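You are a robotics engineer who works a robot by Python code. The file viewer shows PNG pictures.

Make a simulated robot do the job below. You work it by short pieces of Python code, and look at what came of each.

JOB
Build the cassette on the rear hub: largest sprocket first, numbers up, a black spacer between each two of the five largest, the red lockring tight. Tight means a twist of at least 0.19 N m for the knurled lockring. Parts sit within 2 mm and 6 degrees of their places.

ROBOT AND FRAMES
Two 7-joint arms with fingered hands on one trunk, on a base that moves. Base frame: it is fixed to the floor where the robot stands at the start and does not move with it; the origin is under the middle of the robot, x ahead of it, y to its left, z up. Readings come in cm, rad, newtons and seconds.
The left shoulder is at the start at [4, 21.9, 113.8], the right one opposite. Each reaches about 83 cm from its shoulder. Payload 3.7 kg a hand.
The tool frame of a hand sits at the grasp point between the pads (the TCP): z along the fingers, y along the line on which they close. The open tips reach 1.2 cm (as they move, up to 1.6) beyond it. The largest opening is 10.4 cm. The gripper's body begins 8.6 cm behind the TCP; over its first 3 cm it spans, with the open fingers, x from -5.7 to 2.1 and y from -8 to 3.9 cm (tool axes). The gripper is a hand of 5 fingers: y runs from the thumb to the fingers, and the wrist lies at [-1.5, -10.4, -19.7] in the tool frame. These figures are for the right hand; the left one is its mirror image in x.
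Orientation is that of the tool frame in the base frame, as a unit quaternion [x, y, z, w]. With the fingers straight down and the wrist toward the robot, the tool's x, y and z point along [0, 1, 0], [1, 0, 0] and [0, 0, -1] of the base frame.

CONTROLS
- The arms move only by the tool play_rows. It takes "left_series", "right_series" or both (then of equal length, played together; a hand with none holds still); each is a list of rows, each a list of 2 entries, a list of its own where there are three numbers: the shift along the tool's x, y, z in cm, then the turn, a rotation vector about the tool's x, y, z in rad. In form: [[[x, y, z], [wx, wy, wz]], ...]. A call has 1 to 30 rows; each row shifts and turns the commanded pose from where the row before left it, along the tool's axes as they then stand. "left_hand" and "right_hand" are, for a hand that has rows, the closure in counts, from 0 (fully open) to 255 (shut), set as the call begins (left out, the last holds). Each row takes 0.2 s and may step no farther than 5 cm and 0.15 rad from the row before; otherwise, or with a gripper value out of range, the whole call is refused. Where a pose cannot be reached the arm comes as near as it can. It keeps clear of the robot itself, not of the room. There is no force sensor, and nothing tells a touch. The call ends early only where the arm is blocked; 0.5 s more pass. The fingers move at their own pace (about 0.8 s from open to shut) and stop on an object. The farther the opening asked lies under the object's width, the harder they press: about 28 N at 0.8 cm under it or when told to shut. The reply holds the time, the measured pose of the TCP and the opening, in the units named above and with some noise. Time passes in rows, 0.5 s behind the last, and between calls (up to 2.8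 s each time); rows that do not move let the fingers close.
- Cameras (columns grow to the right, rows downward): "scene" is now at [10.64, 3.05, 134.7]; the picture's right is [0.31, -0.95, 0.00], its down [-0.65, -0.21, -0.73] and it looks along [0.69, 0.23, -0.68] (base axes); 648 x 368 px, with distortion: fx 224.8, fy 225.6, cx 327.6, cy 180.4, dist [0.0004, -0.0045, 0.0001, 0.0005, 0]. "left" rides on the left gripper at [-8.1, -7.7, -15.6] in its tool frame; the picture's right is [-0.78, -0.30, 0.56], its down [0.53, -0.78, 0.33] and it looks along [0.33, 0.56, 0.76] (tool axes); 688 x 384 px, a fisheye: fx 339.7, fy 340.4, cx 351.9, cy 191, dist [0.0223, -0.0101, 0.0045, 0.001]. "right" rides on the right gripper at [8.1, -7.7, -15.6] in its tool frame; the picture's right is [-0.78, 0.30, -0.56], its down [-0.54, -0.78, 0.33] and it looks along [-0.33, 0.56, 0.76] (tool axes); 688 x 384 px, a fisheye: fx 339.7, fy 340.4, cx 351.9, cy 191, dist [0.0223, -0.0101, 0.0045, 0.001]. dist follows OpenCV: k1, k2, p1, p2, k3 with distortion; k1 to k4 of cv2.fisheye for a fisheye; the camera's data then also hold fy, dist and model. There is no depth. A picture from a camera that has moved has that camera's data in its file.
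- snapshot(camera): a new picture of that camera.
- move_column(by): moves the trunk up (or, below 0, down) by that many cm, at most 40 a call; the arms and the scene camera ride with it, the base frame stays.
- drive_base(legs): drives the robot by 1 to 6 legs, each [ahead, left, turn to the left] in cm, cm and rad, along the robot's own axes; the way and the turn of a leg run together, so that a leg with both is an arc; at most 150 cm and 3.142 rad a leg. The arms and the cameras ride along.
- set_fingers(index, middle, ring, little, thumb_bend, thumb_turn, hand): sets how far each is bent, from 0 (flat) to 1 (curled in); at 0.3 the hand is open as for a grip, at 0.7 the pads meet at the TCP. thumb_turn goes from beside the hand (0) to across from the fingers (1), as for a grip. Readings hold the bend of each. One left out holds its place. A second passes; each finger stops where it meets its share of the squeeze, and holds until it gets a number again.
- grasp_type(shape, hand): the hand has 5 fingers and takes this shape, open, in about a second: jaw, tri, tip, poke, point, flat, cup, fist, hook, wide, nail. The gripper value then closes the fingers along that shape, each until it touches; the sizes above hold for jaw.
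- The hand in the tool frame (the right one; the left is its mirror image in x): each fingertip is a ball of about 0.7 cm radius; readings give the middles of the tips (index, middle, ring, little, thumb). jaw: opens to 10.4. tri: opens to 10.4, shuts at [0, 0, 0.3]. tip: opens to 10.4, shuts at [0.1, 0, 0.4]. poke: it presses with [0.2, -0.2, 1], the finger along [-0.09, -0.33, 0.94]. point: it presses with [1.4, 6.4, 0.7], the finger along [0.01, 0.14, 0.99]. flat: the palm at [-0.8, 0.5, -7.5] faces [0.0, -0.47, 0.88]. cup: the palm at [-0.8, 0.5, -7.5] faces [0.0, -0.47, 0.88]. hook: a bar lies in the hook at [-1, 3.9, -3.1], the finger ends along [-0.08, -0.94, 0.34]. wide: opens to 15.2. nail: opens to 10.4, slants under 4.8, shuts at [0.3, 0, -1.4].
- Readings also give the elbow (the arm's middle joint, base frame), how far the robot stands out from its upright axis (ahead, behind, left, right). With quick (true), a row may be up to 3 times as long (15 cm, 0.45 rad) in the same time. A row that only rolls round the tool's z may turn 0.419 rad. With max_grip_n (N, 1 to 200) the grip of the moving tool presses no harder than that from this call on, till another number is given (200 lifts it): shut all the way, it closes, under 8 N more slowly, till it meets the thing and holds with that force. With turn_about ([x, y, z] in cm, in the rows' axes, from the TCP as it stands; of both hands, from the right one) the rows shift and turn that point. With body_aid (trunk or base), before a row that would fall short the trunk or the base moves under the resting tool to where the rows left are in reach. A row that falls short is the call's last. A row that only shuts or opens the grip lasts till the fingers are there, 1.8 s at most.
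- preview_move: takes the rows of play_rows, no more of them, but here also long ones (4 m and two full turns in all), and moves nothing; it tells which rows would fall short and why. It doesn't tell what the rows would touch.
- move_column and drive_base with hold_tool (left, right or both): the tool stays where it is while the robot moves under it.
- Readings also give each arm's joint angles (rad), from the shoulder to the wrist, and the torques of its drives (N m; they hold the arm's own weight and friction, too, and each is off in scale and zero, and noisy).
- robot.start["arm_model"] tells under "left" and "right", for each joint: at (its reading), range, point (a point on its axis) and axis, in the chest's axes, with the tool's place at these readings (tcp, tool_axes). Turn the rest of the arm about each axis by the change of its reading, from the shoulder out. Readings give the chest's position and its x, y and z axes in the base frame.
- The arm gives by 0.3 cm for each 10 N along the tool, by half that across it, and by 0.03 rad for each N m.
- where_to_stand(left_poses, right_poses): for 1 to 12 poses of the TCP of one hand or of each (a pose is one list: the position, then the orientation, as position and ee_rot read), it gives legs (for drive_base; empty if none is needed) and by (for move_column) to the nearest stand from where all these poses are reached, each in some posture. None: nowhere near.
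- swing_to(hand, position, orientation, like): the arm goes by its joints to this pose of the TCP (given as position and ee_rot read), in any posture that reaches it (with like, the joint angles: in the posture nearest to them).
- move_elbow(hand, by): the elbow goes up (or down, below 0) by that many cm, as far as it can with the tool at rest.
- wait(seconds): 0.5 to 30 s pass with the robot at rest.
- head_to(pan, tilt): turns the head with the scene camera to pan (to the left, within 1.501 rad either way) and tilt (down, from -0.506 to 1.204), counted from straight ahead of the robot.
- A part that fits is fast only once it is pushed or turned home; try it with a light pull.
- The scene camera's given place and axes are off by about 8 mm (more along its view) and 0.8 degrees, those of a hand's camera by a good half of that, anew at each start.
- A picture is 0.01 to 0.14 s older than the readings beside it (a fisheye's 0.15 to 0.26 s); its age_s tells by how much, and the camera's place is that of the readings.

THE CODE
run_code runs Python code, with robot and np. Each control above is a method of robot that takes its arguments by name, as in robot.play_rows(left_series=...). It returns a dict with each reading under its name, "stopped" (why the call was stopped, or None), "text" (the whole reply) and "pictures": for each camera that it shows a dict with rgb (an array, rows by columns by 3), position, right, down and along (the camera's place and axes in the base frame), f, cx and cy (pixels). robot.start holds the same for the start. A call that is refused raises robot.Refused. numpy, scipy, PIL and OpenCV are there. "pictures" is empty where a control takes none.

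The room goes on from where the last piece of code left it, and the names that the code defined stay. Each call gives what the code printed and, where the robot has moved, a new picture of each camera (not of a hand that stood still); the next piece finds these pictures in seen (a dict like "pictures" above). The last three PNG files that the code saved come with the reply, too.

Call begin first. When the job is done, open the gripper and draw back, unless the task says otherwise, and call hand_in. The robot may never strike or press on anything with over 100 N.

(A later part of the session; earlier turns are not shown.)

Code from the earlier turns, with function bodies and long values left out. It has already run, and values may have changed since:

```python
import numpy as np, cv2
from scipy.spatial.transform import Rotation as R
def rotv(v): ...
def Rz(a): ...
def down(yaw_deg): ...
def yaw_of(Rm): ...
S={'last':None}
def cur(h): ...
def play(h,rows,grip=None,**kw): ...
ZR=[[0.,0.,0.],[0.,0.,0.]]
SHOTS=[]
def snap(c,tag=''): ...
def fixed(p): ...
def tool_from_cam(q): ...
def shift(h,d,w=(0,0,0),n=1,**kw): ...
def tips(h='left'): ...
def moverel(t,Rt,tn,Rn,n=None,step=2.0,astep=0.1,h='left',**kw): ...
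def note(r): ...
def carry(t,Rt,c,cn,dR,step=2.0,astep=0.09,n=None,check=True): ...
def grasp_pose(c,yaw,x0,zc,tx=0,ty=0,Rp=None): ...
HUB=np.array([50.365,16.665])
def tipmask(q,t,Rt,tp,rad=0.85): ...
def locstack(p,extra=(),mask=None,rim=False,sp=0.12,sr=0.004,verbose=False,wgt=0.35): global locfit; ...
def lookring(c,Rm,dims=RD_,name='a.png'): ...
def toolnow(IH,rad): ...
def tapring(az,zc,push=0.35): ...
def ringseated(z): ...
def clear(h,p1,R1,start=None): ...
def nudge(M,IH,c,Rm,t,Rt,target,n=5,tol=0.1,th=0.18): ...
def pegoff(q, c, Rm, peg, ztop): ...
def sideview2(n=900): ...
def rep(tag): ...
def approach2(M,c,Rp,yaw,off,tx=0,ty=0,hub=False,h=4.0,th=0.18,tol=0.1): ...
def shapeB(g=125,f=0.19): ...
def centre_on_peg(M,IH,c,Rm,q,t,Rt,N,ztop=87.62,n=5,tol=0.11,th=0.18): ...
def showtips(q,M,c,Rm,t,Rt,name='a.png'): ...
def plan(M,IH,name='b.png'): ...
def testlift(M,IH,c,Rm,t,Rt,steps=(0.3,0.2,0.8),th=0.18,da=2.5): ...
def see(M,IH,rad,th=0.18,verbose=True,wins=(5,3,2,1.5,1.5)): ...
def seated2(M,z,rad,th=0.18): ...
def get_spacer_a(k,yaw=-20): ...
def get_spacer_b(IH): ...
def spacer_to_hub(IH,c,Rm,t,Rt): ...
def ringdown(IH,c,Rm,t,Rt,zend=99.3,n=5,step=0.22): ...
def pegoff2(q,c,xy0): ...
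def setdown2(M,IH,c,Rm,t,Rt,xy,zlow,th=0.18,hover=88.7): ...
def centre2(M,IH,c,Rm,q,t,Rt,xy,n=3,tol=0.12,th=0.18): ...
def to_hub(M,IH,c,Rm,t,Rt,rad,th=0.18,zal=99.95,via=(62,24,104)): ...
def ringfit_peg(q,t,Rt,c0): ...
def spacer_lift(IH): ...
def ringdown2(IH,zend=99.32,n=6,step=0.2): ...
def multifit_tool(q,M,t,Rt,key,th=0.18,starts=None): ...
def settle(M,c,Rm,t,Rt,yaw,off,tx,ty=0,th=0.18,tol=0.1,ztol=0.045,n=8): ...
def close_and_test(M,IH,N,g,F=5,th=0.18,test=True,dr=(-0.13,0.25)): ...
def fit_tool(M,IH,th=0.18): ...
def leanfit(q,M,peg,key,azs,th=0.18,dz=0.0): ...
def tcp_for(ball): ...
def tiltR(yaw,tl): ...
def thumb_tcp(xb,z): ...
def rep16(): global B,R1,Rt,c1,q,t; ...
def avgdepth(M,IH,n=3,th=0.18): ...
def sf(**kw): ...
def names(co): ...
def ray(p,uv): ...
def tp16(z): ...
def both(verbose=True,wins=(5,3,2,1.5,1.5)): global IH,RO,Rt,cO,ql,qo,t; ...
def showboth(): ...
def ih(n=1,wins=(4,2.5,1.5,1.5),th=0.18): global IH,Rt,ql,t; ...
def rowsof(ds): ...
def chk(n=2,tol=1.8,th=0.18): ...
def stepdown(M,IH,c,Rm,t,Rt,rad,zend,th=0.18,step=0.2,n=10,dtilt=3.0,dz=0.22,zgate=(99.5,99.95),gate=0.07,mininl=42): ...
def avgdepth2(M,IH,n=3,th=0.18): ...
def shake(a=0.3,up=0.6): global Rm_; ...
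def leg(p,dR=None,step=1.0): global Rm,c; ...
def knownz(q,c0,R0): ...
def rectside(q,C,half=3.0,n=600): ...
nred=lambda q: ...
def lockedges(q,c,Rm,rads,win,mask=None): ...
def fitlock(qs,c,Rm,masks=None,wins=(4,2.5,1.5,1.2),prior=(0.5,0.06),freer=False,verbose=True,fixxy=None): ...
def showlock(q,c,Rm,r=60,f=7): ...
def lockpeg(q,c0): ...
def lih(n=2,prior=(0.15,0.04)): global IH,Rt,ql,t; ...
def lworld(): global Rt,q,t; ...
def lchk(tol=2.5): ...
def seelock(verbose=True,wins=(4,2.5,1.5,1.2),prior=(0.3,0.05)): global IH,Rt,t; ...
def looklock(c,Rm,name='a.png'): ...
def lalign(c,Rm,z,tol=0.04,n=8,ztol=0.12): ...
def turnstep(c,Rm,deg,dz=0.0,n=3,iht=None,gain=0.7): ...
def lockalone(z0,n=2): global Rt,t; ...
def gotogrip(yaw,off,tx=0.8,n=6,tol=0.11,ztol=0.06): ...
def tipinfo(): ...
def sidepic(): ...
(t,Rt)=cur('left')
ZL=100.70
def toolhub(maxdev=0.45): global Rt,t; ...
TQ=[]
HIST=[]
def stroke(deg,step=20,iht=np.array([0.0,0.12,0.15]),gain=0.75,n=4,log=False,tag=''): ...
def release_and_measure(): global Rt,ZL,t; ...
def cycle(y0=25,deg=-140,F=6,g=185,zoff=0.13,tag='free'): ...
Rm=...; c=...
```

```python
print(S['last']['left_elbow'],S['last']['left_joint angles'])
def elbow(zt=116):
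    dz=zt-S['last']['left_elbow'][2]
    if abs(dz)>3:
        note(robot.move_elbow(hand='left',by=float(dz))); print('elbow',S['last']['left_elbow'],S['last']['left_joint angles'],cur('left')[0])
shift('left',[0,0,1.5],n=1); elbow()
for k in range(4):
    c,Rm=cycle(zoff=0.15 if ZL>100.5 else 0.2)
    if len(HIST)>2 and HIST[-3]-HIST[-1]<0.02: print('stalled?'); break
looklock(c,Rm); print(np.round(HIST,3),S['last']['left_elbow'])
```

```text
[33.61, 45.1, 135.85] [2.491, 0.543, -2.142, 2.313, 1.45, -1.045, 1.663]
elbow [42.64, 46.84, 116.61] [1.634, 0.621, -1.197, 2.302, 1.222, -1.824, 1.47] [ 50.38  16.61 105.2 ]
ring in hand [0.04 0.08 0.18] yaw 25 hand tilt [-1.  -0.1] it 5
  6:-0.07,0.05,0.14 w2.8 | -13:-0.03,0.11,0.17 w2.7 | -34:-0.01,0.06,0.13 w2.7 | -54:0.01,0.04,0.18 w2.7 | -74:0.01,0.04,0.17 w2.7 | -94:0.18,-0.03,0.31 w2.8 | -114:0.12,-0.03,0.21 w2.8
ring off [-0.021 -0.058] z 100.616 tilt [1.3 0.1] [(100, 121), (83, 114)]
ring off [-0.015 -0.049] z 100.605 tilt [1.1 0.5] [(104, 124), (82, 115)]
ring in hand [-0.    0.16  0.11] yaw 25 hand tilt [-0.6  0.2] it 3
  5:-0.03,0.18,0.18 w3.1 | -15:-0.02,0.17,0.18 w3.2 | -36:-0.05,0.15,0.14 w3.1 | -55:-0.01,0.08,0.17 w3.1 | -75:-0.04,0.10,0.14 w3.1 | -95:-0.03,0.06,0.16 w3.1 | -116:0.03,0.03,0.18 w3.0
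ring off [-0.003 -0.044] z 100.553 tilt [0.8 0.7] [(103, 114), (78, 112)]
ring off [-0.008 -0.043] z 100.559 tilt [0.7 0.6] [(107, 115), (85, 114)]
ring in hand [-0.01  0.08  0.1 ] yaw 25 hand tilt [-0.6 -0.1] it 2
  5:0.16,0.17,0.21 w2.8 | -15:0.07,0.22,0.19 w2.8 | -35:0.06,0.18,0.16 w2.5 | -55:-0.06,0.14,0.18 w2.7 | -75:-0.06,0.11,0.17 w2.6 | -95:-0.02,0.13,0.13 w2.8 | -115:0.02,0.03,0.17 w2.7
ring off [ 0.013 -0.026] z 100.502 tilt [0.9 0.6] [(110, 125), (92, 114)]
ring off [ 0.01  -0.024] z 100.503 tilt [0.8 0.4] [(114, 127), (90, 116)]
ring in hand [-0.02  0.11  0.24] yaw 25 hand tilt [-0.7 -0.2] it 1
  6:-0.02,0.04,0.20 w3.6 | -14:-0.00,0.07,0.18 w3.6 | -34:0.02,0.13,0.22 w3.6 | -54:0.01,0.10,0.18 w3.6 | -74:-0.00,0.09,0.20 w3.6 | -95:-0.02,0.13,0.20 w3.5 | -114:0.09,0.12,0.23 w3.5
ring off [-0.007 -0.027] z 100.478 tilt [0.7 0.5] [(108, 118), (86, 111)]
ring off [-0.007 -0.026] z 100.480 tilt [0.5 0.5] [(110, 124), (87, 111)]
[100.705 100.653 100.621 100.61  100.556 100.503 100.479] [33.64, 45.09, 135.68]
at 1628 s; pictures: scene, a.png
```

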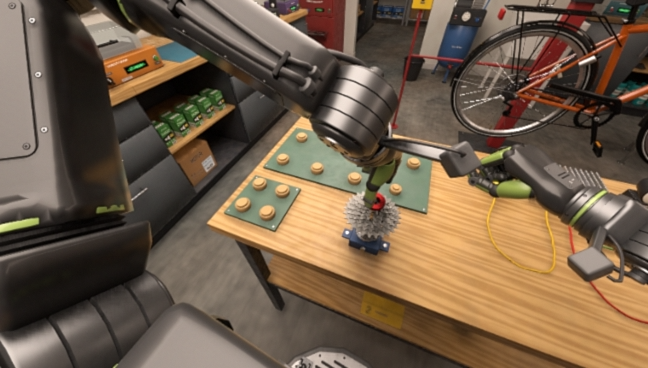

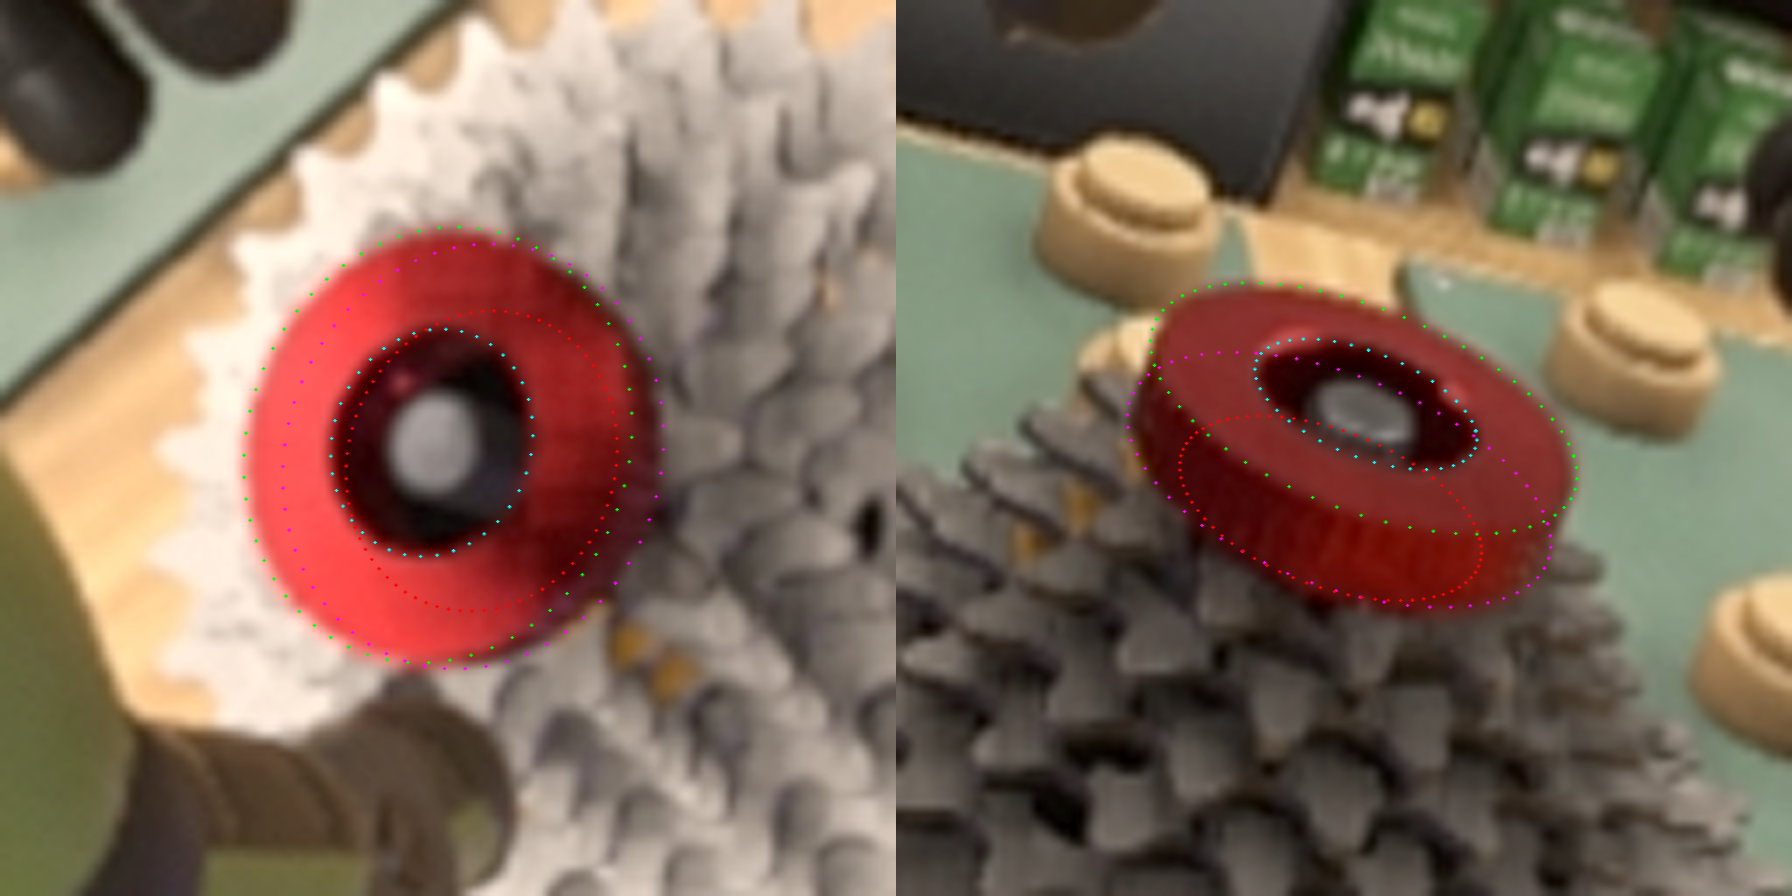

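```python
for k in range(3):
    c,Rm=cycle(zoff=max(0.17,100.63-ZL),tag='free%d'%k)
looklock(c,Rm); print(np.round(HIST,3))
for row in TQ[-21:]: print(row[0],round(row[1]),row[2][3:],row[5][:,0].round(2),np.linalg.norm(row[5][:,:2]-row[4][:2],axis=1).round(2))
```

```text
ring in hand [0.03 0.2  0.22] yaw 25 hand tilt [-0.5 -0.4] it 1
  5:0.02,0.14,0.24 w2.9 | -15:-0.06,0.09,0.28 w2.8 | -35:-0.06,0.09,0.20 w2.9 | -55:-0.00,0.13,0.16 w3.1 | -75:0.02,0.12,0.17 w2.8 | -96:0.04,0.09,0.19 w2.8 | -115:-0.00,0.09,0.19 w2.8
ring off [-0.001 -0.035] z 100.443 tilt [0.3 0.6] [(106, 120), (90, 114)]
ring off [-0.005 -0.038] z 100.446 tilt [0.4 0.7] [(104, 118), (91, 114)]
ring in hand [0.07 0.14 0.21] yaw 25 hand tilt [-0.8 -0.1] it 2
  5:-0.03,0.08,0.25 w2.9 | -15:-0.00,0.23,0.21 w3.0 | -35:-0.04,0.17,0.24 w2.8 | -55:0.03,0.17,0.24 w2.9 | -76:-0.06,0.06,0.22 w2.6 | -95:-0.12,0.12,0.22 w2.8 | -115:0.06,0.07,0.20 w2.9
ring off [ 0.007 -0.008] z 100.385 tilt [0.4 0.5] [(109, 120), (84, 113)]
ring off [ 0.006 -0.006] z 100.386 tilt [0.4 0.5] [(110, 121), (80, 113)]
ring in hand [-0.03  0.07  0.21] yaw 25 hand tilt [-1.1 -0.5] it 1
  5:-0.00,0.12,0.35 w2.9 | -15:0.06,0.21,0.24 w3.2 | -35:-0.02,0.15,0.25 w3.0 | -55:-0.03,0.04,0.30 w2.7 | -75:0.03,0.02,0.27 w2.6 | -95:0.03,0.21,0.30 w2.9 | -115:0.05,0.15,0.28 w2.8
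ring off [-0.009 -0.03 ] z 100.361 tilt [0.3 0.7] [(103, 119), (89, 117)]
ring off [-0.012 -0.031] z 100.363 tilt [0.3 0.7] [(97, 119), (89, 119)]
[100.705 100.653 100.621 100.61  100.556 100.503 100.479 100.445 100.385 100.362]
free0 5 [-2.44 -0.39 -0.08  0.03] [-0.97  0.88 -0.03] [2.25 2.11 2.25]
free0 -15 [-2.47 -0.3  -0.16 -0.06] [-0.97  0.88 -0.03] [2.27 2.19 2.19]
free0 -35 [-2.33 -0.33 -0.03 -0.06] [-1.    0.9   0.03] [2.35 2.37 2.47]
free0 -55 [-1.8  -0.23 -0.06 -0.04] [-1.    0.9   0.03] [2.33 2.31 2.51]
free0 -75 [-1.6   0.03 -0.1  -0.04] [-0.97  0.9   0.03] [2.27 2.32 2.5 ]
free0 -96 [-1.39  0.06  0.03 -0.07] [-0.97  0.99  0.03] [2.3  2.36 2.47]
free0 -115 [-1.32  0.22  0.09 -0.06] [-0.97  0.99  0.03] [2.29 2.38 2.47]
free1 5 [-2.39 -0.28 -0.2  -0.06] [-0.97  0.9  -0.03] [2.34 2.34 2.45]
free1 -15 [-1.81  0.05 -0.3  -0.11] [-0.97  0.9   0.  ] [2.22 2.2  2.41]
free1 -35 [-1.72  0.05 -0.27 -0.13] [-0.93  1.03  0.  ] [2.23 2.23 2.35]
free1 -55 [-1.8  -0.09 -0.19 -0.1 ] [-0.93  0.88  0.09] [2.26 2.31 2.46]
free1 -76 [-1.01  0.03 -0.25 -0.06] [-0.96  0.89 -0.01] [2.33 2.33 2.44]
free1 -95 [-1.13  0.04  0.   -0.09] [-0.97  0.85 -0.01] [2.37 2.36 2.5 ]
free1 -115 [-0.74 -0.02 -0.28 -0.05] [-0.98  0.92 -0.03] [2.36 2.23 2.37]
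free2 5 [-1.47  0.26 -0.11 -0.17] [-1.    0.99 -0.08] [2.17 2.24 2.29]
free2 -15 [-1.01  0.41 -0.06 -0.14] [-1.1   1.04  0.01] [2.31 2.27 2.5 ]
free2 -35 [-2.22 -0.19 -0.33 -0.13] [-1.03  0.98  0.08] [2.14 2.31 2.48]
free2 -55 [-1.55 -0.08 -0.51 -0.15] [-0.99  0.9   0.05] [2.12 2.32 2.52]
free2 -75 [-1.47 -0.1  -0.17 -0.11] [-0.99  1.02  0.01] [2.16 2.4  2.54]
free2 -95 [-1.62 -0.42 -0.19 -0.13] [-0.98  0.91  0.02] [2.11 2.26 2.61]
free2 -115 [-2.06 -0.37 -0.12 -0.13] [-0.99  0.98  0.02] [2.17 2.32 2.55]
at 1700 s; pictures: scene, left, a.png
```

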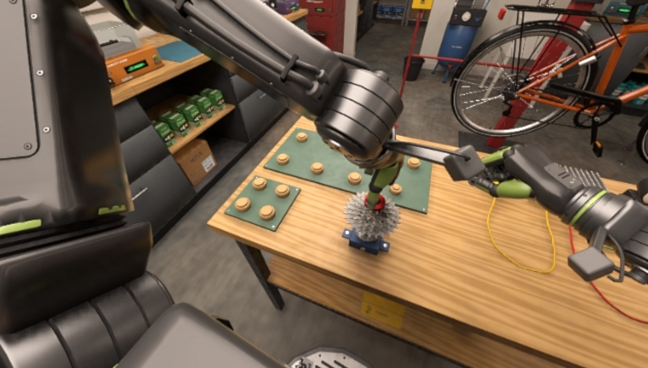

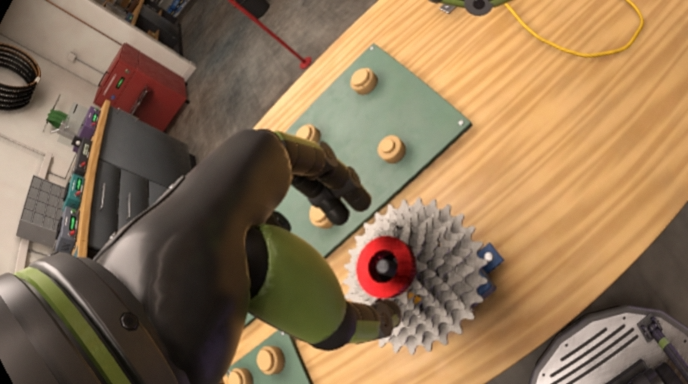

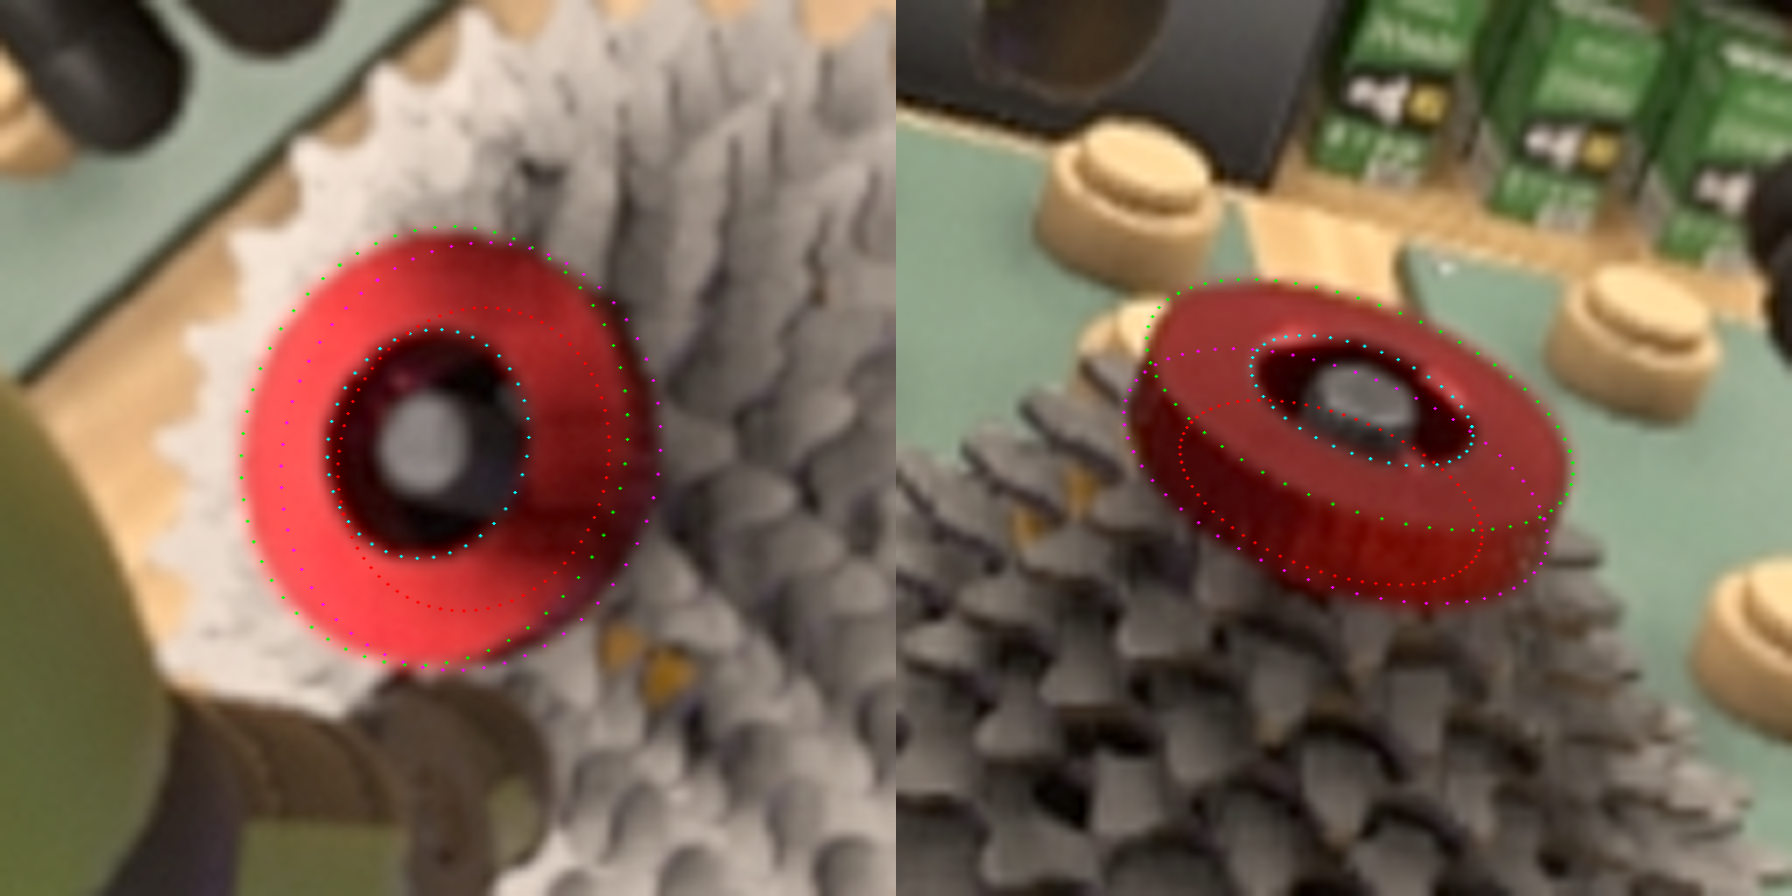

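```python
am=robot.start['arm_model']['left']
print(type(am), am.keys() if isinstance(am,dict) else len(am))
print(am)
j7=np.array([r[2][6] for r in TQ]); 
i=0
for n_ in [6]+[7]*9:
    print(j7[i:i+n_].round(2), 'mean %.3f'%j7[i:i+n_].mean()); i+=n_
```

```text
<class 'dict'> dict_keys(['at', 'range', 'point', 'axis', 'slides', 'tcp', 'tool_axes'])
{'at': [0.2995, 2.02668, 0.54018, 1.99194, 2.02231, -1.5324, 0.61209], 'range': [[-1.15192, 2.96706], [-0.40143, 2.56563], [-2.56563, 2.56563], [0.03491, 2.51327], [-2.86234, 2.86234], [-2.00713, 2.00713], [-3.00197, 3.00197]], 'point': [[3.97, 14.85, 0.09], [3.97, 21.7, 0.1], [2.73, 30.24, 4.12], [1.21, 49.71, 14.88], [7.87, 45.77, 20.54], [21.34, 34.33, 29.71], [24.65, 34.34, 25.32]], 'axis': [[0.0, -1.0, -0.0018], [0.9554, -0.0005, 0.2953], [0.13, -0.8971, -0.4222], [0.7188, 0.3786, -0.5831], [-0.6764, 0.5746, -0.4607], [-0.4581, -0.8181, -0.3477], [-0.6023, -0.002, 0.7983]], 'slides': [False, False, False, False, False, False, False], 'tcp': [31.8, 32.88, 9.99], 'tool_axes': [[-0.0007, 1.0, 0.002], [1.0, 0.0007, 0.0006], [0.0006, 0.002, -1.0]]}
[-0.07 -0.08 -0.07 -0.03 -0.03 -0.03] mean -0.052
[-0.07 -0.1  -0.02 -0.02  0.04 -0.03 -0.06] mean -0.037
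[-0.11 -0.06 -0.05  0.02 -0.03  0.06 -0.02] mean -0.027
[-0.01 -0.05 -0.06 -0.02 -0.04 -0.02 -0.06] mean -0.037
[-0.03 -0.08  0.03 -0.05 -0.02 -0.03  0.03] mean -0.021
[-0.04 -0.11 -0.11 -0.05 -0.1  -0.06 -0.07] mean -0.077
[-0.11 -0.11 -0.13 -0.1  -0.09 -0.07 -0.01] mean -0.089
[ 0.03 -0.06 -0.06 -0.04 -0.04 -0.07 -0.06] mean -0.043
[-0.06 -0.11 -0.13 -0.1  -0.06 -0.09 -0.05] mean -0.086
[-0.17 -0.14 -0.13 -0.15 -0.11 -0.13 -0.13] mean -0.137
at 1700 s; pictures: none, as the robot has not moved
```

```python
def wristmoment(qj,tau,ring=np.array([0,0.12,0.6])):
    Rc=np.eye(3); pc=np.zeros(3); ax=[];pt=[]
    for i in range(7):
        a=np.array(am['axis'][i]); a/=np.linalg.norm(a); p=np.array(am['point'][i]); ax.append(Rc@a); pt.append(Rc@p+pc)
        Ri=rotv(a*(qj[i]-am['at'][i])); pc=pc+Rc@(p-Ri@p); Rc=Rc@Ri
    Tt=Rc@np.array(am['tool_axes']).T; tcp=Rc@np.array(am['tcp'])+pc
    Mw=np.linalg.solve(np.array(ax[4:]),np.array(tau[4:])); u=tcp+Tt@ring-pt[5]; u/=np.linalg.norm(u)
    return (Mw@u)/-u[2], Tt.T@Mw
op=[]
for p in SHOTS:
    r=p.get('read')
    if p.get('cam')=='left' and r and r['clock']>1430 and r['left_width']>5.0:
        op.append((r['clock'],wristmoment(r['left_joint angles'],r['left_joint torques'])[0],yaw_of(R.from_quat(r['left_ee_rot']).as_matrix()),r['left_joint torques'][6]))
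op=np.unique(np.array(op),axis=0); print('open hand: n',len(op),'twist mean %.3f sd %.3f'%(op[:,1].mean(),op[:,1].std()),'j7 mean %.3f sd %.3f'%(op[:,3].mean(),op[:,3].std()))
for y in (-5,5,25): 
    s_=np.abs(op[:,2]-y)<4; print(y,s_.sum(),op[s_,1].mean().round(3),op[s_,1].std().round(3))
Q0=op[:,1].mean()
Qs=np.array([wristmoment(r[3],r[2])[0] for r in TQ])-Q0; i=0
for n_ in [6]+[7]*9:
    print(Qs[i:i+n_].round(2), 'mean %.3f'%Qs[i:i+n_].mean()); i+=n_
```

```text
open hand: n 75 twist mean 0.072 sd 0.041 j7 mean -0.016 sd 0.035
-5 12 0.078 0.032
5 9 0.058 0.03
25 50 0.074 0.043
[-0.01  0.1   0.06  0.08  0.02  0.13] mean 0.063
[0.09 0.07 0.01 0.06 0.11 0.13 0.12] mean 0.085
[0.11 0.12 0.07 0.   0.13 0.07 0.13] mean 0.090
[0.06 0.09 0.07 0.12 0.12 0.12 0.1 ] mean 0.097
[-0.03  0.09 -0.02  0.12  0.11  0.12 -0.01] mean 0.055
[ 0.    0.07  0.05 -0.04  0.    0.01  0.09] mean 0.026
[0.08 0.07 0.09 0.07 0.12 0.14 0.13] mean 0.100
[-0.05 -0.01 -0.02 -0.08 -0.01  0.03  0.02] mean -0.019
[ 0.01 -0.02  0.02  0.01  0.01  0.05  0.02] mean 0.015
[0.05 0.02 0.   0.03 0.04 0.01 0.04] mean 0.028
at 1700 s; pictures: none, as the robot has not moved
```

```python
def twist(n=2):
    v=[wristmoment(S['last']['left_joint angles'],S['last']['left_joint torques'])[0]]
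    for i in range(n):
        note(robot.wait(seconds=0.5)); v.append(wristmoment(S['last']['left_joint angles'],S['last']['left_joint torques'])[0])
    return np.array(v)-Q0
def tighten(deg,step=10,iht=np.array([0.0,0.12,0.29]),gain=0.6,qmax=0.45,nq=1,pics=None):
    for i in range(int(round(deg/step))):
        g_=t+Rt@iht; e=np.clip((np.r_[HUB,ZL]-g_)*gain,-0.15,0.15)
        r=carry(t,Rt,g_,g_+e,Rz(np.radians(-step)),n=3,check=False); r_=toolhub(); Q_=twist(nq); tp=tips()[[0,1,4]]
        print('yaw %.0f'%yaw_of(Rt),'ring',r_.round(2),'w %.2f'%S['last']['left_width'],'r',np.linalg.norm(tp[:,:2]-r_[:2],axis=1).round(2),'x',tp[:,0].round(2),'z',tp[:,2].round(2),'twist',Q_.round(2))
        if pics is not None: pics.append(S['ql'])
        if r['stopped'] or np.linalg.norm(r_-iht)>0.5 or Q_.mean()>qmax: print('stop',r['stopped']); break
t_,R_=cur('left'); moverel(t_,R_,t_,down(25),astep=0.15)
gotogrip(25,np.array([0.0,0.12,0.28]))
print('zero',twist(3).round(2))
play('left',[ZR]*8,225,max_grip_n=20); toolhub(); tipinfo(); print('gripped',twist(2).round(2))
PICS=[S['ql']]
tighten(100,pics=PICS)
sidepic(); looklock(np.r_[HUB,ZL],np.eye(3))
```

```text
ring in hand [-0.04  0.17  0.44] yaw 25 hand tilt [-0.8 -0.3] it 5
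zero [0.05 0.   0.   0.  ]
  tips r [2.06 2.24 1.87] below top [-0.46 -0.38 -0.77] w 2.16 yaw 25 ring in hand [-0.01  0.13  0.93]
gripped [0.02 0.06 0.05]
yaw 16 ring [0.07 0.08 0.91] w 2.15 r [2.07 2.18 1.8 ] x [-0.88  0.84  0.22] z [0.46 0.49 0.19] twist [0.11 0.04]
stop None
at 1712 s; pictures: scene, left, a.png
```

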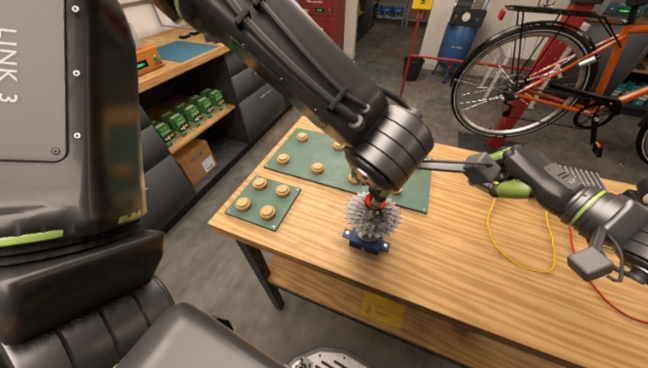

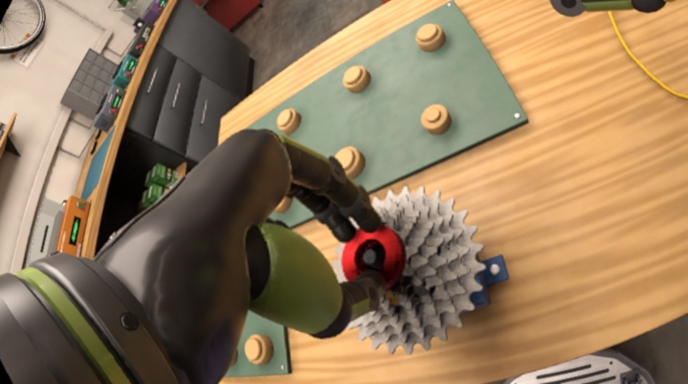

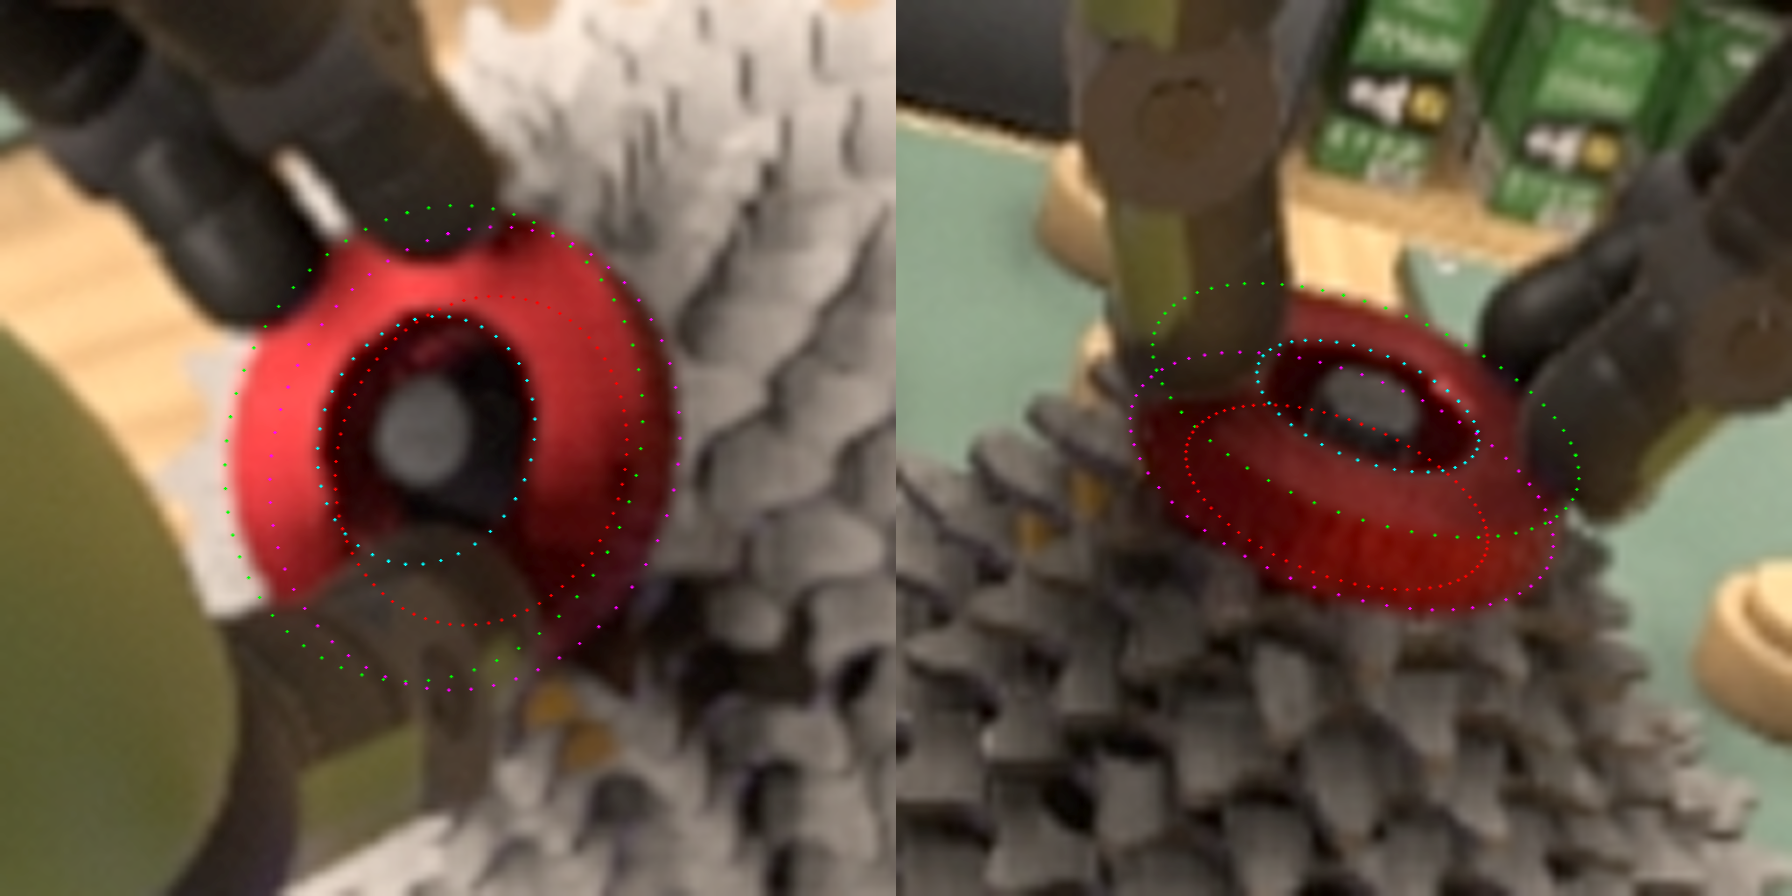

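```python
play('left',[ZR]*5,130,max_grip_n=20)
def fixz(off,ztol=0.05,tol=0.12,n=8):
    r_=toolhub()
    for i in range(n):
        e=r_-off
        if np.linalg.norm(e[:2])<tol and abs(e[2])<ztol: break
        d=e.copy()
        if np.linalg.norm(e[:2])<tol: d[:2]=0
        if abs(e[2])<ztol: d[2]=0
        play('left',[[list(map(float,np.clip(d*0.75,-0.4,0.4))),[0,0,0]]]); r_=toolhub()
    print('ring in hand',r_.round(2),'it',i); return r_
shift('left',[0,0,0.8],n=1); t_,R_=cur('left'); moverel(t_,R_,t_,down(25),astep=0.15)
gotogrip(25,np.array([0.0,0.12,0.19]),n=3); r_=fixz(np.array([0.0,0.12,0.19]))
print('zero',twist(3).round(2))
for F_,g in ((6,195),(12,210),(20,225)):
    play('left',[ZR]*7,g,max_grip_n=F_); r_=toolhub(); tipinfo(); print(F_,tips()[[0,1,4]].round(2).tolist(),twist(1).round(2))
    if r_[2]>0.42: break
sidepic(); looklock(np.r_[HUB,ZL],np.eye(3))
```

```text
ring in hand [0.03 0.1  0.24] yaw 26 hand tilt [-1.  -0.4] it 2
ring in hand [0.02 0.1  0.22] it 0
zero [-0.    0.03  0.01  0.01]
  tips r [2.16 2.27 2.22] below top [ 0.05  0.07 -0.14] w 2.89 yaw 26 ring in hand [0.02 0.15 0.35]
6 [[-1.05, 2.02, 0.42], [0.92, 2.23, 0.44], [0.06, -2.07, 0.18]] [0.02 0.02]
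  tips r [2.1  2.12 2.03] below top [-0.21 -0.12 -0.68] w 2.62 yaw 26 ring in hand [0.09 0.32 0.69]
12 [[-0.98, 2.13, 0.48], [0.86, 2.29, 0.55], [0.17, -1.71, 0.02]] [0.14 0.13]
at 1724 s; pictures: scene, left, a.png
```

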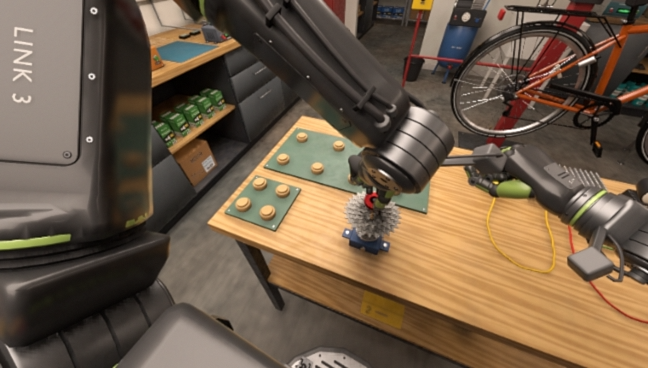

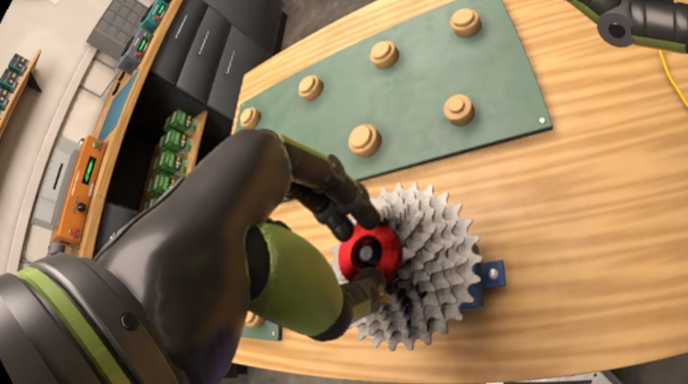

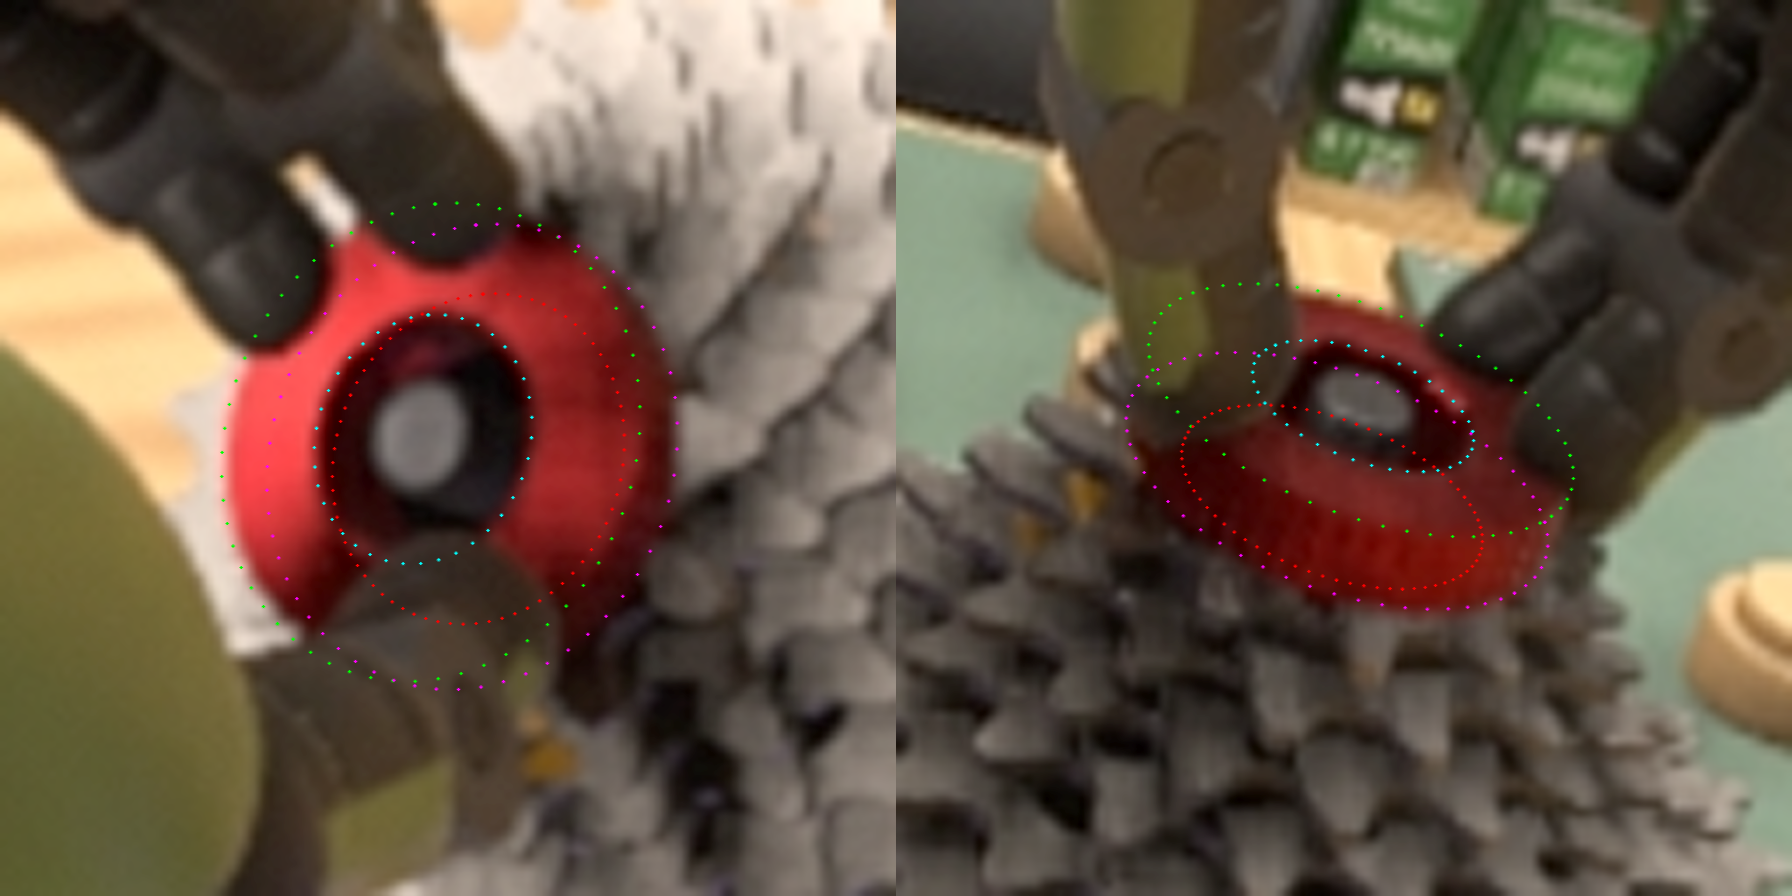

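```python
play('left',[ZR]*5,140,max_grip_n=20)
offp=np.array([0.0,0.12,0.17])
PRB=[]
for yaw in range(25,-36,-6):
    c0=np.r_[HUB,ZL]; _,Rg=grasp_pose(c0,yaw,0,0,1.5,0,None); toolhub()
    moverel(t,Rt,c0-Rg@offp,Rg,n=2); r_=fixz(offp,ztol=0.08,tol=0.15,n=3)
    play('left',[ZR]*8,205,max_grip_n=4); r_=toolhub(); B=t+tips()[[0,1,4]]@Rt.T; d=B[:,:2]-HUB
    print(yaw,'w',S['last']['left_width'],'az',np.degrees(np.arctan2(d[:,1],d[:,0])).round(0),'r',np.linalg.norm(d,axis=1).round(2),'below top',(ZL-B[:,2]).round(2))
    PRB.append((yaw,B))
    play('left',[ZR]*3,140,max_grip_n=20)
```

```text
ring in hand [0.05 0.09 0.11] it 0
25 w 3.17 az [  -4.   44. -152.] r [2.31 2.4  2.57] below top [-0.04  0.04  0.02]
ring in hand [-0.    0.08  0.13] it 2
19 w 2.57 az [  -9.   39. -158.] r [2.13 2.35 2.25] below top [-0.18 -0.22 -0.1 ]
ring in hand [-0.06  0.04  0.16] it 0
13 w 2.69 az [ -10.   37. -166.] r [2.13 2.26 2.19] below top [-0.12 -0.1  -0.07]
ring in hand [-0.02  0.14  0.23] it 2
7 w 2.63 az [ -20.   27. -172.] r [2.09 2.32 2.28] below top [-0.16  0.   -0.07]
ring in hand [0.09 0.12 0.21] it 1
1 w 2.6 az [ -29.   18. -176.] r [2.01 2.34 2.27] below top [-0.14 -0.02 -0.15]
ring in hand [-0.06  0.09  0.19] it 0
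-5 w 2.78 az [-32.  15. 175.] r [2.09 2.37 2.25] below top [-0.18 -0.18 -0.1 ]
ring in hand [-0.03  0.11  0.16] it 0
-11 w 2.75 az [-38.   8. 172.] r [2.19 2.34 2.23] below top [-0.13 -0.1  -0.11]
ring in hand [-0.03  0.18  0.17] it 1
-17 w 2.96 az [-42.   6. 164.] r [2.08 2.28 2.24] below top [-0.14 -0.05 -0.22]
ring in hand [-0.05  0.06  0.13] it 0
-23 w 2.84 az [-49.  -2. 155.] r [2.04 2.46 2.18] below top [-0.16 -0.1  -0.05]
ring in hand [0.04 0.04 0.18] it 0
-29 w 2.97 az [-54.  -9. 153.] r [2.22 2.35 2.28] below top [-0.12  0.01 -0.16]
ring in hand [-0.05  0.18  0.21] it 0
-35 w 2.8 az [-62. -10. 145.] r [2.08 2.37 2.16] below top [-0.14 -0.1  -0.03]
at 1780 s; pictures: scene, left
```

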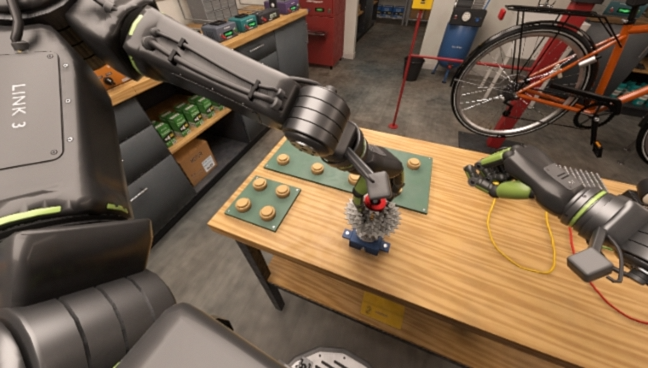

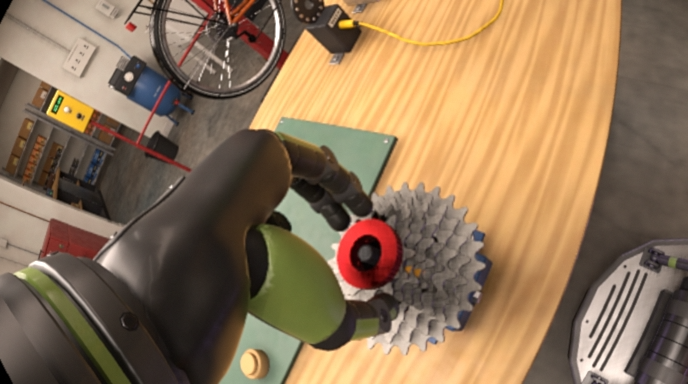

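```python
def chain(qj):
    Rc=np.eye(3); pc=np.zeros(3); ax=[];pt=[];Rs=[]
    for i in range(7):
        a=np.array(am['axis'][i]); a=a/np.linalg.norm(a); p=np.array(am['point'][i]); ax.append(Rc@a); pt.append(Rc@p+pc)
        Ri=rotv(a*(qj[i]-am['at'][i])); pc=pc+Rc@(p-Ri@p); Rc=Rc@Ri; Rs.append(Rc)
    return np.array(ax),np.array(pt),Rs,Rc@np.array(am['tcp'])+pc,Rc@np.array(am['tool_axes']).T
def gfeat(qj):
    ax,pt,Rs,tcp,Tt=chain(qj); gv=np.array([0,0,1.])
    return [np.r_[np.concatenate([np.cross(gv,ax[j])@Rs[k] for k in range(j,7)]),1.0] for j in range(7)]
D_={}
for p in SHOTS:
    r=p.get('read')
    if r and 'left_joint torques' in r and (r['clock']<1415 or r['left_width']>4.4): D_[r['clock']]=(r['left_joint angles'],r['left_joint torques'])
Fs=[gfeat(v[0]) for v in D_.values()]; Ts=np.array([v[1] for v in D_.values()]); GC=[]; GS=[]
for j in range(7):
    A_=np.array([f_[j] for f_ in Fs]); w_=np.ones(len(A_))
    for it in range(4):
        co=np.linalg.solve((A_.T*w_)@A_+1e-3*np.eye(A_.shape[1]),(A_.T*w_)@Ts[:,j]); res=Ts[:,j]-A_@co; sd=1.48*np.median(np.abs(res)); w_=1/(1+(res/(2.5*sd))**2)
    GC.append(co); GS.append(sd)
GS=np.array(GS); print(len(D_),GS.round(3))
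def wrench(qj,tau,ring=np.array([0,0.12,0.4])):
    ax,pt,Rs,tcp,Tt=chain(qj); P=tcp+Tt@ring; d=np.array(tau)-np.array([f_@co for f_,co in zip(gfeat(qj),GC)])
    J=np.c_[np.cross(ax,(P-pt)/100),ax]; pri=np.array([30,30,30,0.12,0.12,1.0])
    x=np.linalg.solve((J.T/GS**2)@J+np.diag(1/pri**2),(J.T/GS**2)@d); return x
W_=np.array([wrench(*v) for k,v in D_.items() if k>1430]); print('free: mean',W_.mean(0).round(2),'sd',W_.std(0).round(2))
Wq=np.array([wrench(r[3],r[2]) for r in TQ]); i=0
for n_ in [6]+[7]*9:
    print('Fz',Wq[i:i+n_,2].round(0),'Fxy',np.linalg.norm(Wq[i:i+n_,:2],axis=1).round(0),'cw twist',(-Wq[i:i+n_,5]).round(2)); i+=n_
for p in SHOTS:
    r=p.get('read')
    if r and p['cam']=='left' and 1708<r['clock']<1726: print(r['clock'],r['left_width'],wrench(r['left_joint angles'],r['left_joint torques']).round(2))
```

```text
985 [0.419 0.453 0.169 0.266 0.075 0.076 0.041]
free: mean [-0.06  0.01  0.02 -0.    0.    0.  ] sd [0.52 0.3  0.73 0.04 0.05 0.05]
Fz [-3. -4. -2.  0. -2.  0.] Fxy [1. 1. 1. 2. 1. 2.] cw twist [-0.04  0.12  0.07  0.08 -0.    0.13]
Fz [3. 3. 0. 3. 3. 1. 1.] Fxy [2. 3. 1. 3. 3. 2. 1.] cw twist [ 0.08  0.07 -0.02  0.05  0.1   0.14  0.13]
Fz [-1.  0. -1. -2. -0.  1.  3.] Fxy [4. 4. 4. 3. 3. 4. 4.] cw twist [ 0.12  0.12  0.03 -0.03  0.12  0.06  0.11]
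Fz [-1.  0. -0.  1.  1.  3. -1.] Fxy [4. 4. 3. 4. 4. 4. 3.] cw twist [0.06 0.09 0.09 0.13 0.12 0.13 0.08]
Fz [ 1.  0.  2. -0.  1.  1. -0.] Fxy [3. 1. 1. 1. 2. 2. 1.] cw twist [-0.02  0.11 -0.03  0.12  0.12  0.12 -0.  ]
Fz [-1. -3. -4. -2. -2. -2. -2.] Fxy [2. 2. 2. 2. 2. 2. 1.] cw twist [ 0.02  0.08  0.05 -0.07 -0.    0.02  0.09]
Fz [-2. -1.  0. -0.  1.  1.  2.] Fxy [1. 2. 3. 2. 2. 3. 3.] cw twist [0.09 0.07 0.1  0.06 0.13 0.16 0.13]
Fz [-2. -4. -5. -6. -4. -5. -4.] Fxy [1. 0. 1. 1. 2. 1. 0.] cw twist [-0.03 -0.02 -0.05 -0.11 -0.03  0.02  0.  ]
Fz [-4. -5. -6. -5. -7. -5. -7.] Fxy [0. 2. 2. 2. 1. 1. 1.] cw twist [ 0.02 -0.01  0.01 -0.01 -0.01  0.    0.01]
Fz [-10.  -8.  -9.  -8.  -7.  -6.  -6.] Fxy [1. 2. 2. 2. 1. 3. 3.] cw twist [ 0.04  0.02 -0.01  0.01  0.02 -0.03  0.05]
1709.5 2.16 [ -0.69   0.18 -13.06   0.01  -0.1   -0.04]
1711.4 2.15 [ -1.52  -1.82 -14.5    0.03  -0.01  -0.08]
1715.8 5.2 [ 0.18  0.39 -0.01 -0.01 -0.06 -0.  ]
1716.3 5.2 [ 0.36 -0.05 -0.4  -0.    0.05 -0.04]
1716.8 5.2 [ 0.04 -0.22 -0.53  0.02 -0.06  0.01]
1716.8 5.2 [ 0.04 -0.22 -0.53  0.02 -0.06  0.01]
1720.4 2.89 [-1.91  0.62 -6.97 -0.01 -0.   -0.02]
1723.7 2.62 [  2.52   1.92 -14.85   0.04  -0.14  -0.15]
at 1780 s; pictures: none, as the robot has not moved
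```

```python
def wr(n=1):
    v=[wrench(S['last']['left_joint angles'],S['last']['left_joint torques'])]
    for i in range(n):
        note(robot.wait(seconds=0.5)); v.append(wrench(S['last']['left_joint angles'],S['last']['left_joint torques']))
    return np.array(v)
LOG=[]
def status(n=1):
    r_=toolhub(); v=wr(n); w=v.mean(0); B=t+tips()[[0,1,4]]@Rt.T; d=B[:,:2]-HUB
    print('yaw %.0f'%yaw_of(Rt),'ring',r_.round(2),'w %.2f'%S['last']['left_width'],'r',np.linalg.norm(d,axis=1).round(2),'h',(B[:,2]-ZL).round(2),'F',w[:3].round(0),'twist',(-v[:,5]).round(2))
    LOG.append((yaw_of(Rt),w,S['ql'])); return r_,w
def press(Fz,n=4):
    r_,w=status(0)
    for i in range(n):
        if abs(w[2]-Fz)<3: break
        shift('left',[0,0,float(np.clip((Fz-w[2])*0.03,-0.25,0.25))],n=1); r_,w=status(0)
    return r_,w
def tighten(deg,w,Fz=-20,step=10,qmax=0.5,nq=1):
    for i in range(int(round(deg/step))):
        c0=np.r_[HUB,ZL]; r_=Rt.T@(c0-t); exy=(Rt@np.r_[r_[:2]-[0,0.12],0])[:2]*0.3-w[:2]*0.008
        e=np.r_[np.clip(exy,-0.12,0.12),np.clip((Fz-w[2])*0.02,-0.15,0.2)]
        r=carry(t,Rt,c0,c0+e,Rz(np.radians(-step)),n=3,check=False); r_,w=status(nq)
        if r['stopped'] or np.linalg.norm(r_[:2]-[0,0.12])>0.5 or -w[5]>qmax or np.linalg.norm(w[:3])>45 or S['last']['left_width']<1.7: print('stop',r['stopped']); break
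    return w
shift('left',[0,0,0.8],n=1); t_,R_=cur('left'); moverel(t_,R_,t_,down(25),astep=0.15)
gotogrip(25,np.array([0.0,0.12,0.15]),tx=2.5,n=3); r_=fixz(np.array([0.0,0.12,0.15]),ztol=0.08,n=3)
play('left',[ZR]*7,185,max_grip_n=6); r_,w=press(-12)
play('left',[ZR]*7,212,max_grip_n=15); r_,w=press(-20)
w=tighten(100,w)
sidepic(); looklock(np.r_[HUB,ZL],np.eye(3))
```

```text
ring in hand [-0.04  0.12  0.17] yaw 25 hand tilt [-2.2 -1.1] it 2
ring in hand [-0.03  0.12  0.18] it 0
yaw 25 ring [0.11 0.06 0.48] w 2.82 r [1.98 2.28 2.23] h [0.16 0.16 0.03] F [ -1.   1. -10.] twist [0.02]
yaw 25 ring [0.09 0.01 0.57] w 2.48 r [2.   2.32 2.11] h [0.26 0.26 0.14] F [ -2.   0. -10.] twist [0.01]
yaw 25 ring [ 0.11 -0.    0.53] w 2.48 r [1.92 2.33 2.1 ] h [0.24 0.23 0.1 ] F [ -1.   0. -15.] twist [0.]
yaw 25 ring [ 0.12 -0.02  0.53] w 2.46 r [1.94 2.34 2.08] h [0.24 0.23 0.09] F [ -2.   1. -16.] twist [0.03]
yaw 25 ring [ 0.11 -0.03  0.52] w 2.47 r [1.94 2.35 2.07] h [0.23 0.23 0.08] F [ -3.   0. -22.] twist [0.01]
yaw 16 ring [0.08 0.02 0.55] w 2.44 r [1.98 2.32 2.23] h [0.21 0.26 0.14] F [ -4.   0. -19.] twist [0.11 0.07]
yaw 6 ring [ 0.11 -0.05  0.54] w 2.44 r [2.05 2.37 2.17] h [0.23 0.26 0.12] F [ -5.   1. -21.] twist [0.1  0.07]
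yaw -4 ring [0.11 0.04 0.61] w 2.43 r [1.97 2.28 2.14] h [0.27 0.31 0.18] F [ -3.   0. -19.] twist [0.07 0.09]
yaw -14 ring [0.07 0.02 0.53] w 2.43 r [1.97 2.32 2.11] h [0.21 0.24 0.09] F [ -4.   1. -19.] twist [0.15 0.09]
yaw -24 ring [0.1  0.02 0.54] w 2.43 r [1.99 2.31 2.11] h [0.26 0.25 0.09] F [ -4.   1. -21.] twist [0.14 0.1 ]
yaw -34 ring [0.07 0.02 0.54] w 2.43 r [2.04 2.32 2.11] h [0.24 0.25 0.1 ] F [ -4.   1. -19.] twist [0.12 0.07]
yaw -45 ring [0.07 0.05 0.57] w 2.43 r [2.01 2.29 2.15] h [0.26 0.26 0.13] F [ -3.   2. -19.] twist [-0.01  0.14]
yaw -54 ring [0.08 0.   0.5 ] w 2.43 r [1.93 2.34 2.09] h [0.22 0.21 0.05] F [ -2.   1. -19.] twist [0.14 0.1 ]
yaw -64 ring [ 0.08 -0.    0.51] w 2.44 r [1.93 2.34 2.09] h [0.23 0.21 0.07] F [ -2.   1. -19.] twist [0.14 0.09]
yaw -74 ring [0.08 0.   0.54] w 2.43 r [2.07 2.34 2.09] h [0.33 0.22 0.1 ] F [ -2.   3. -19.] twist [0.16 0.07]
at 1804 s; pictures: scene, left, a.png
```

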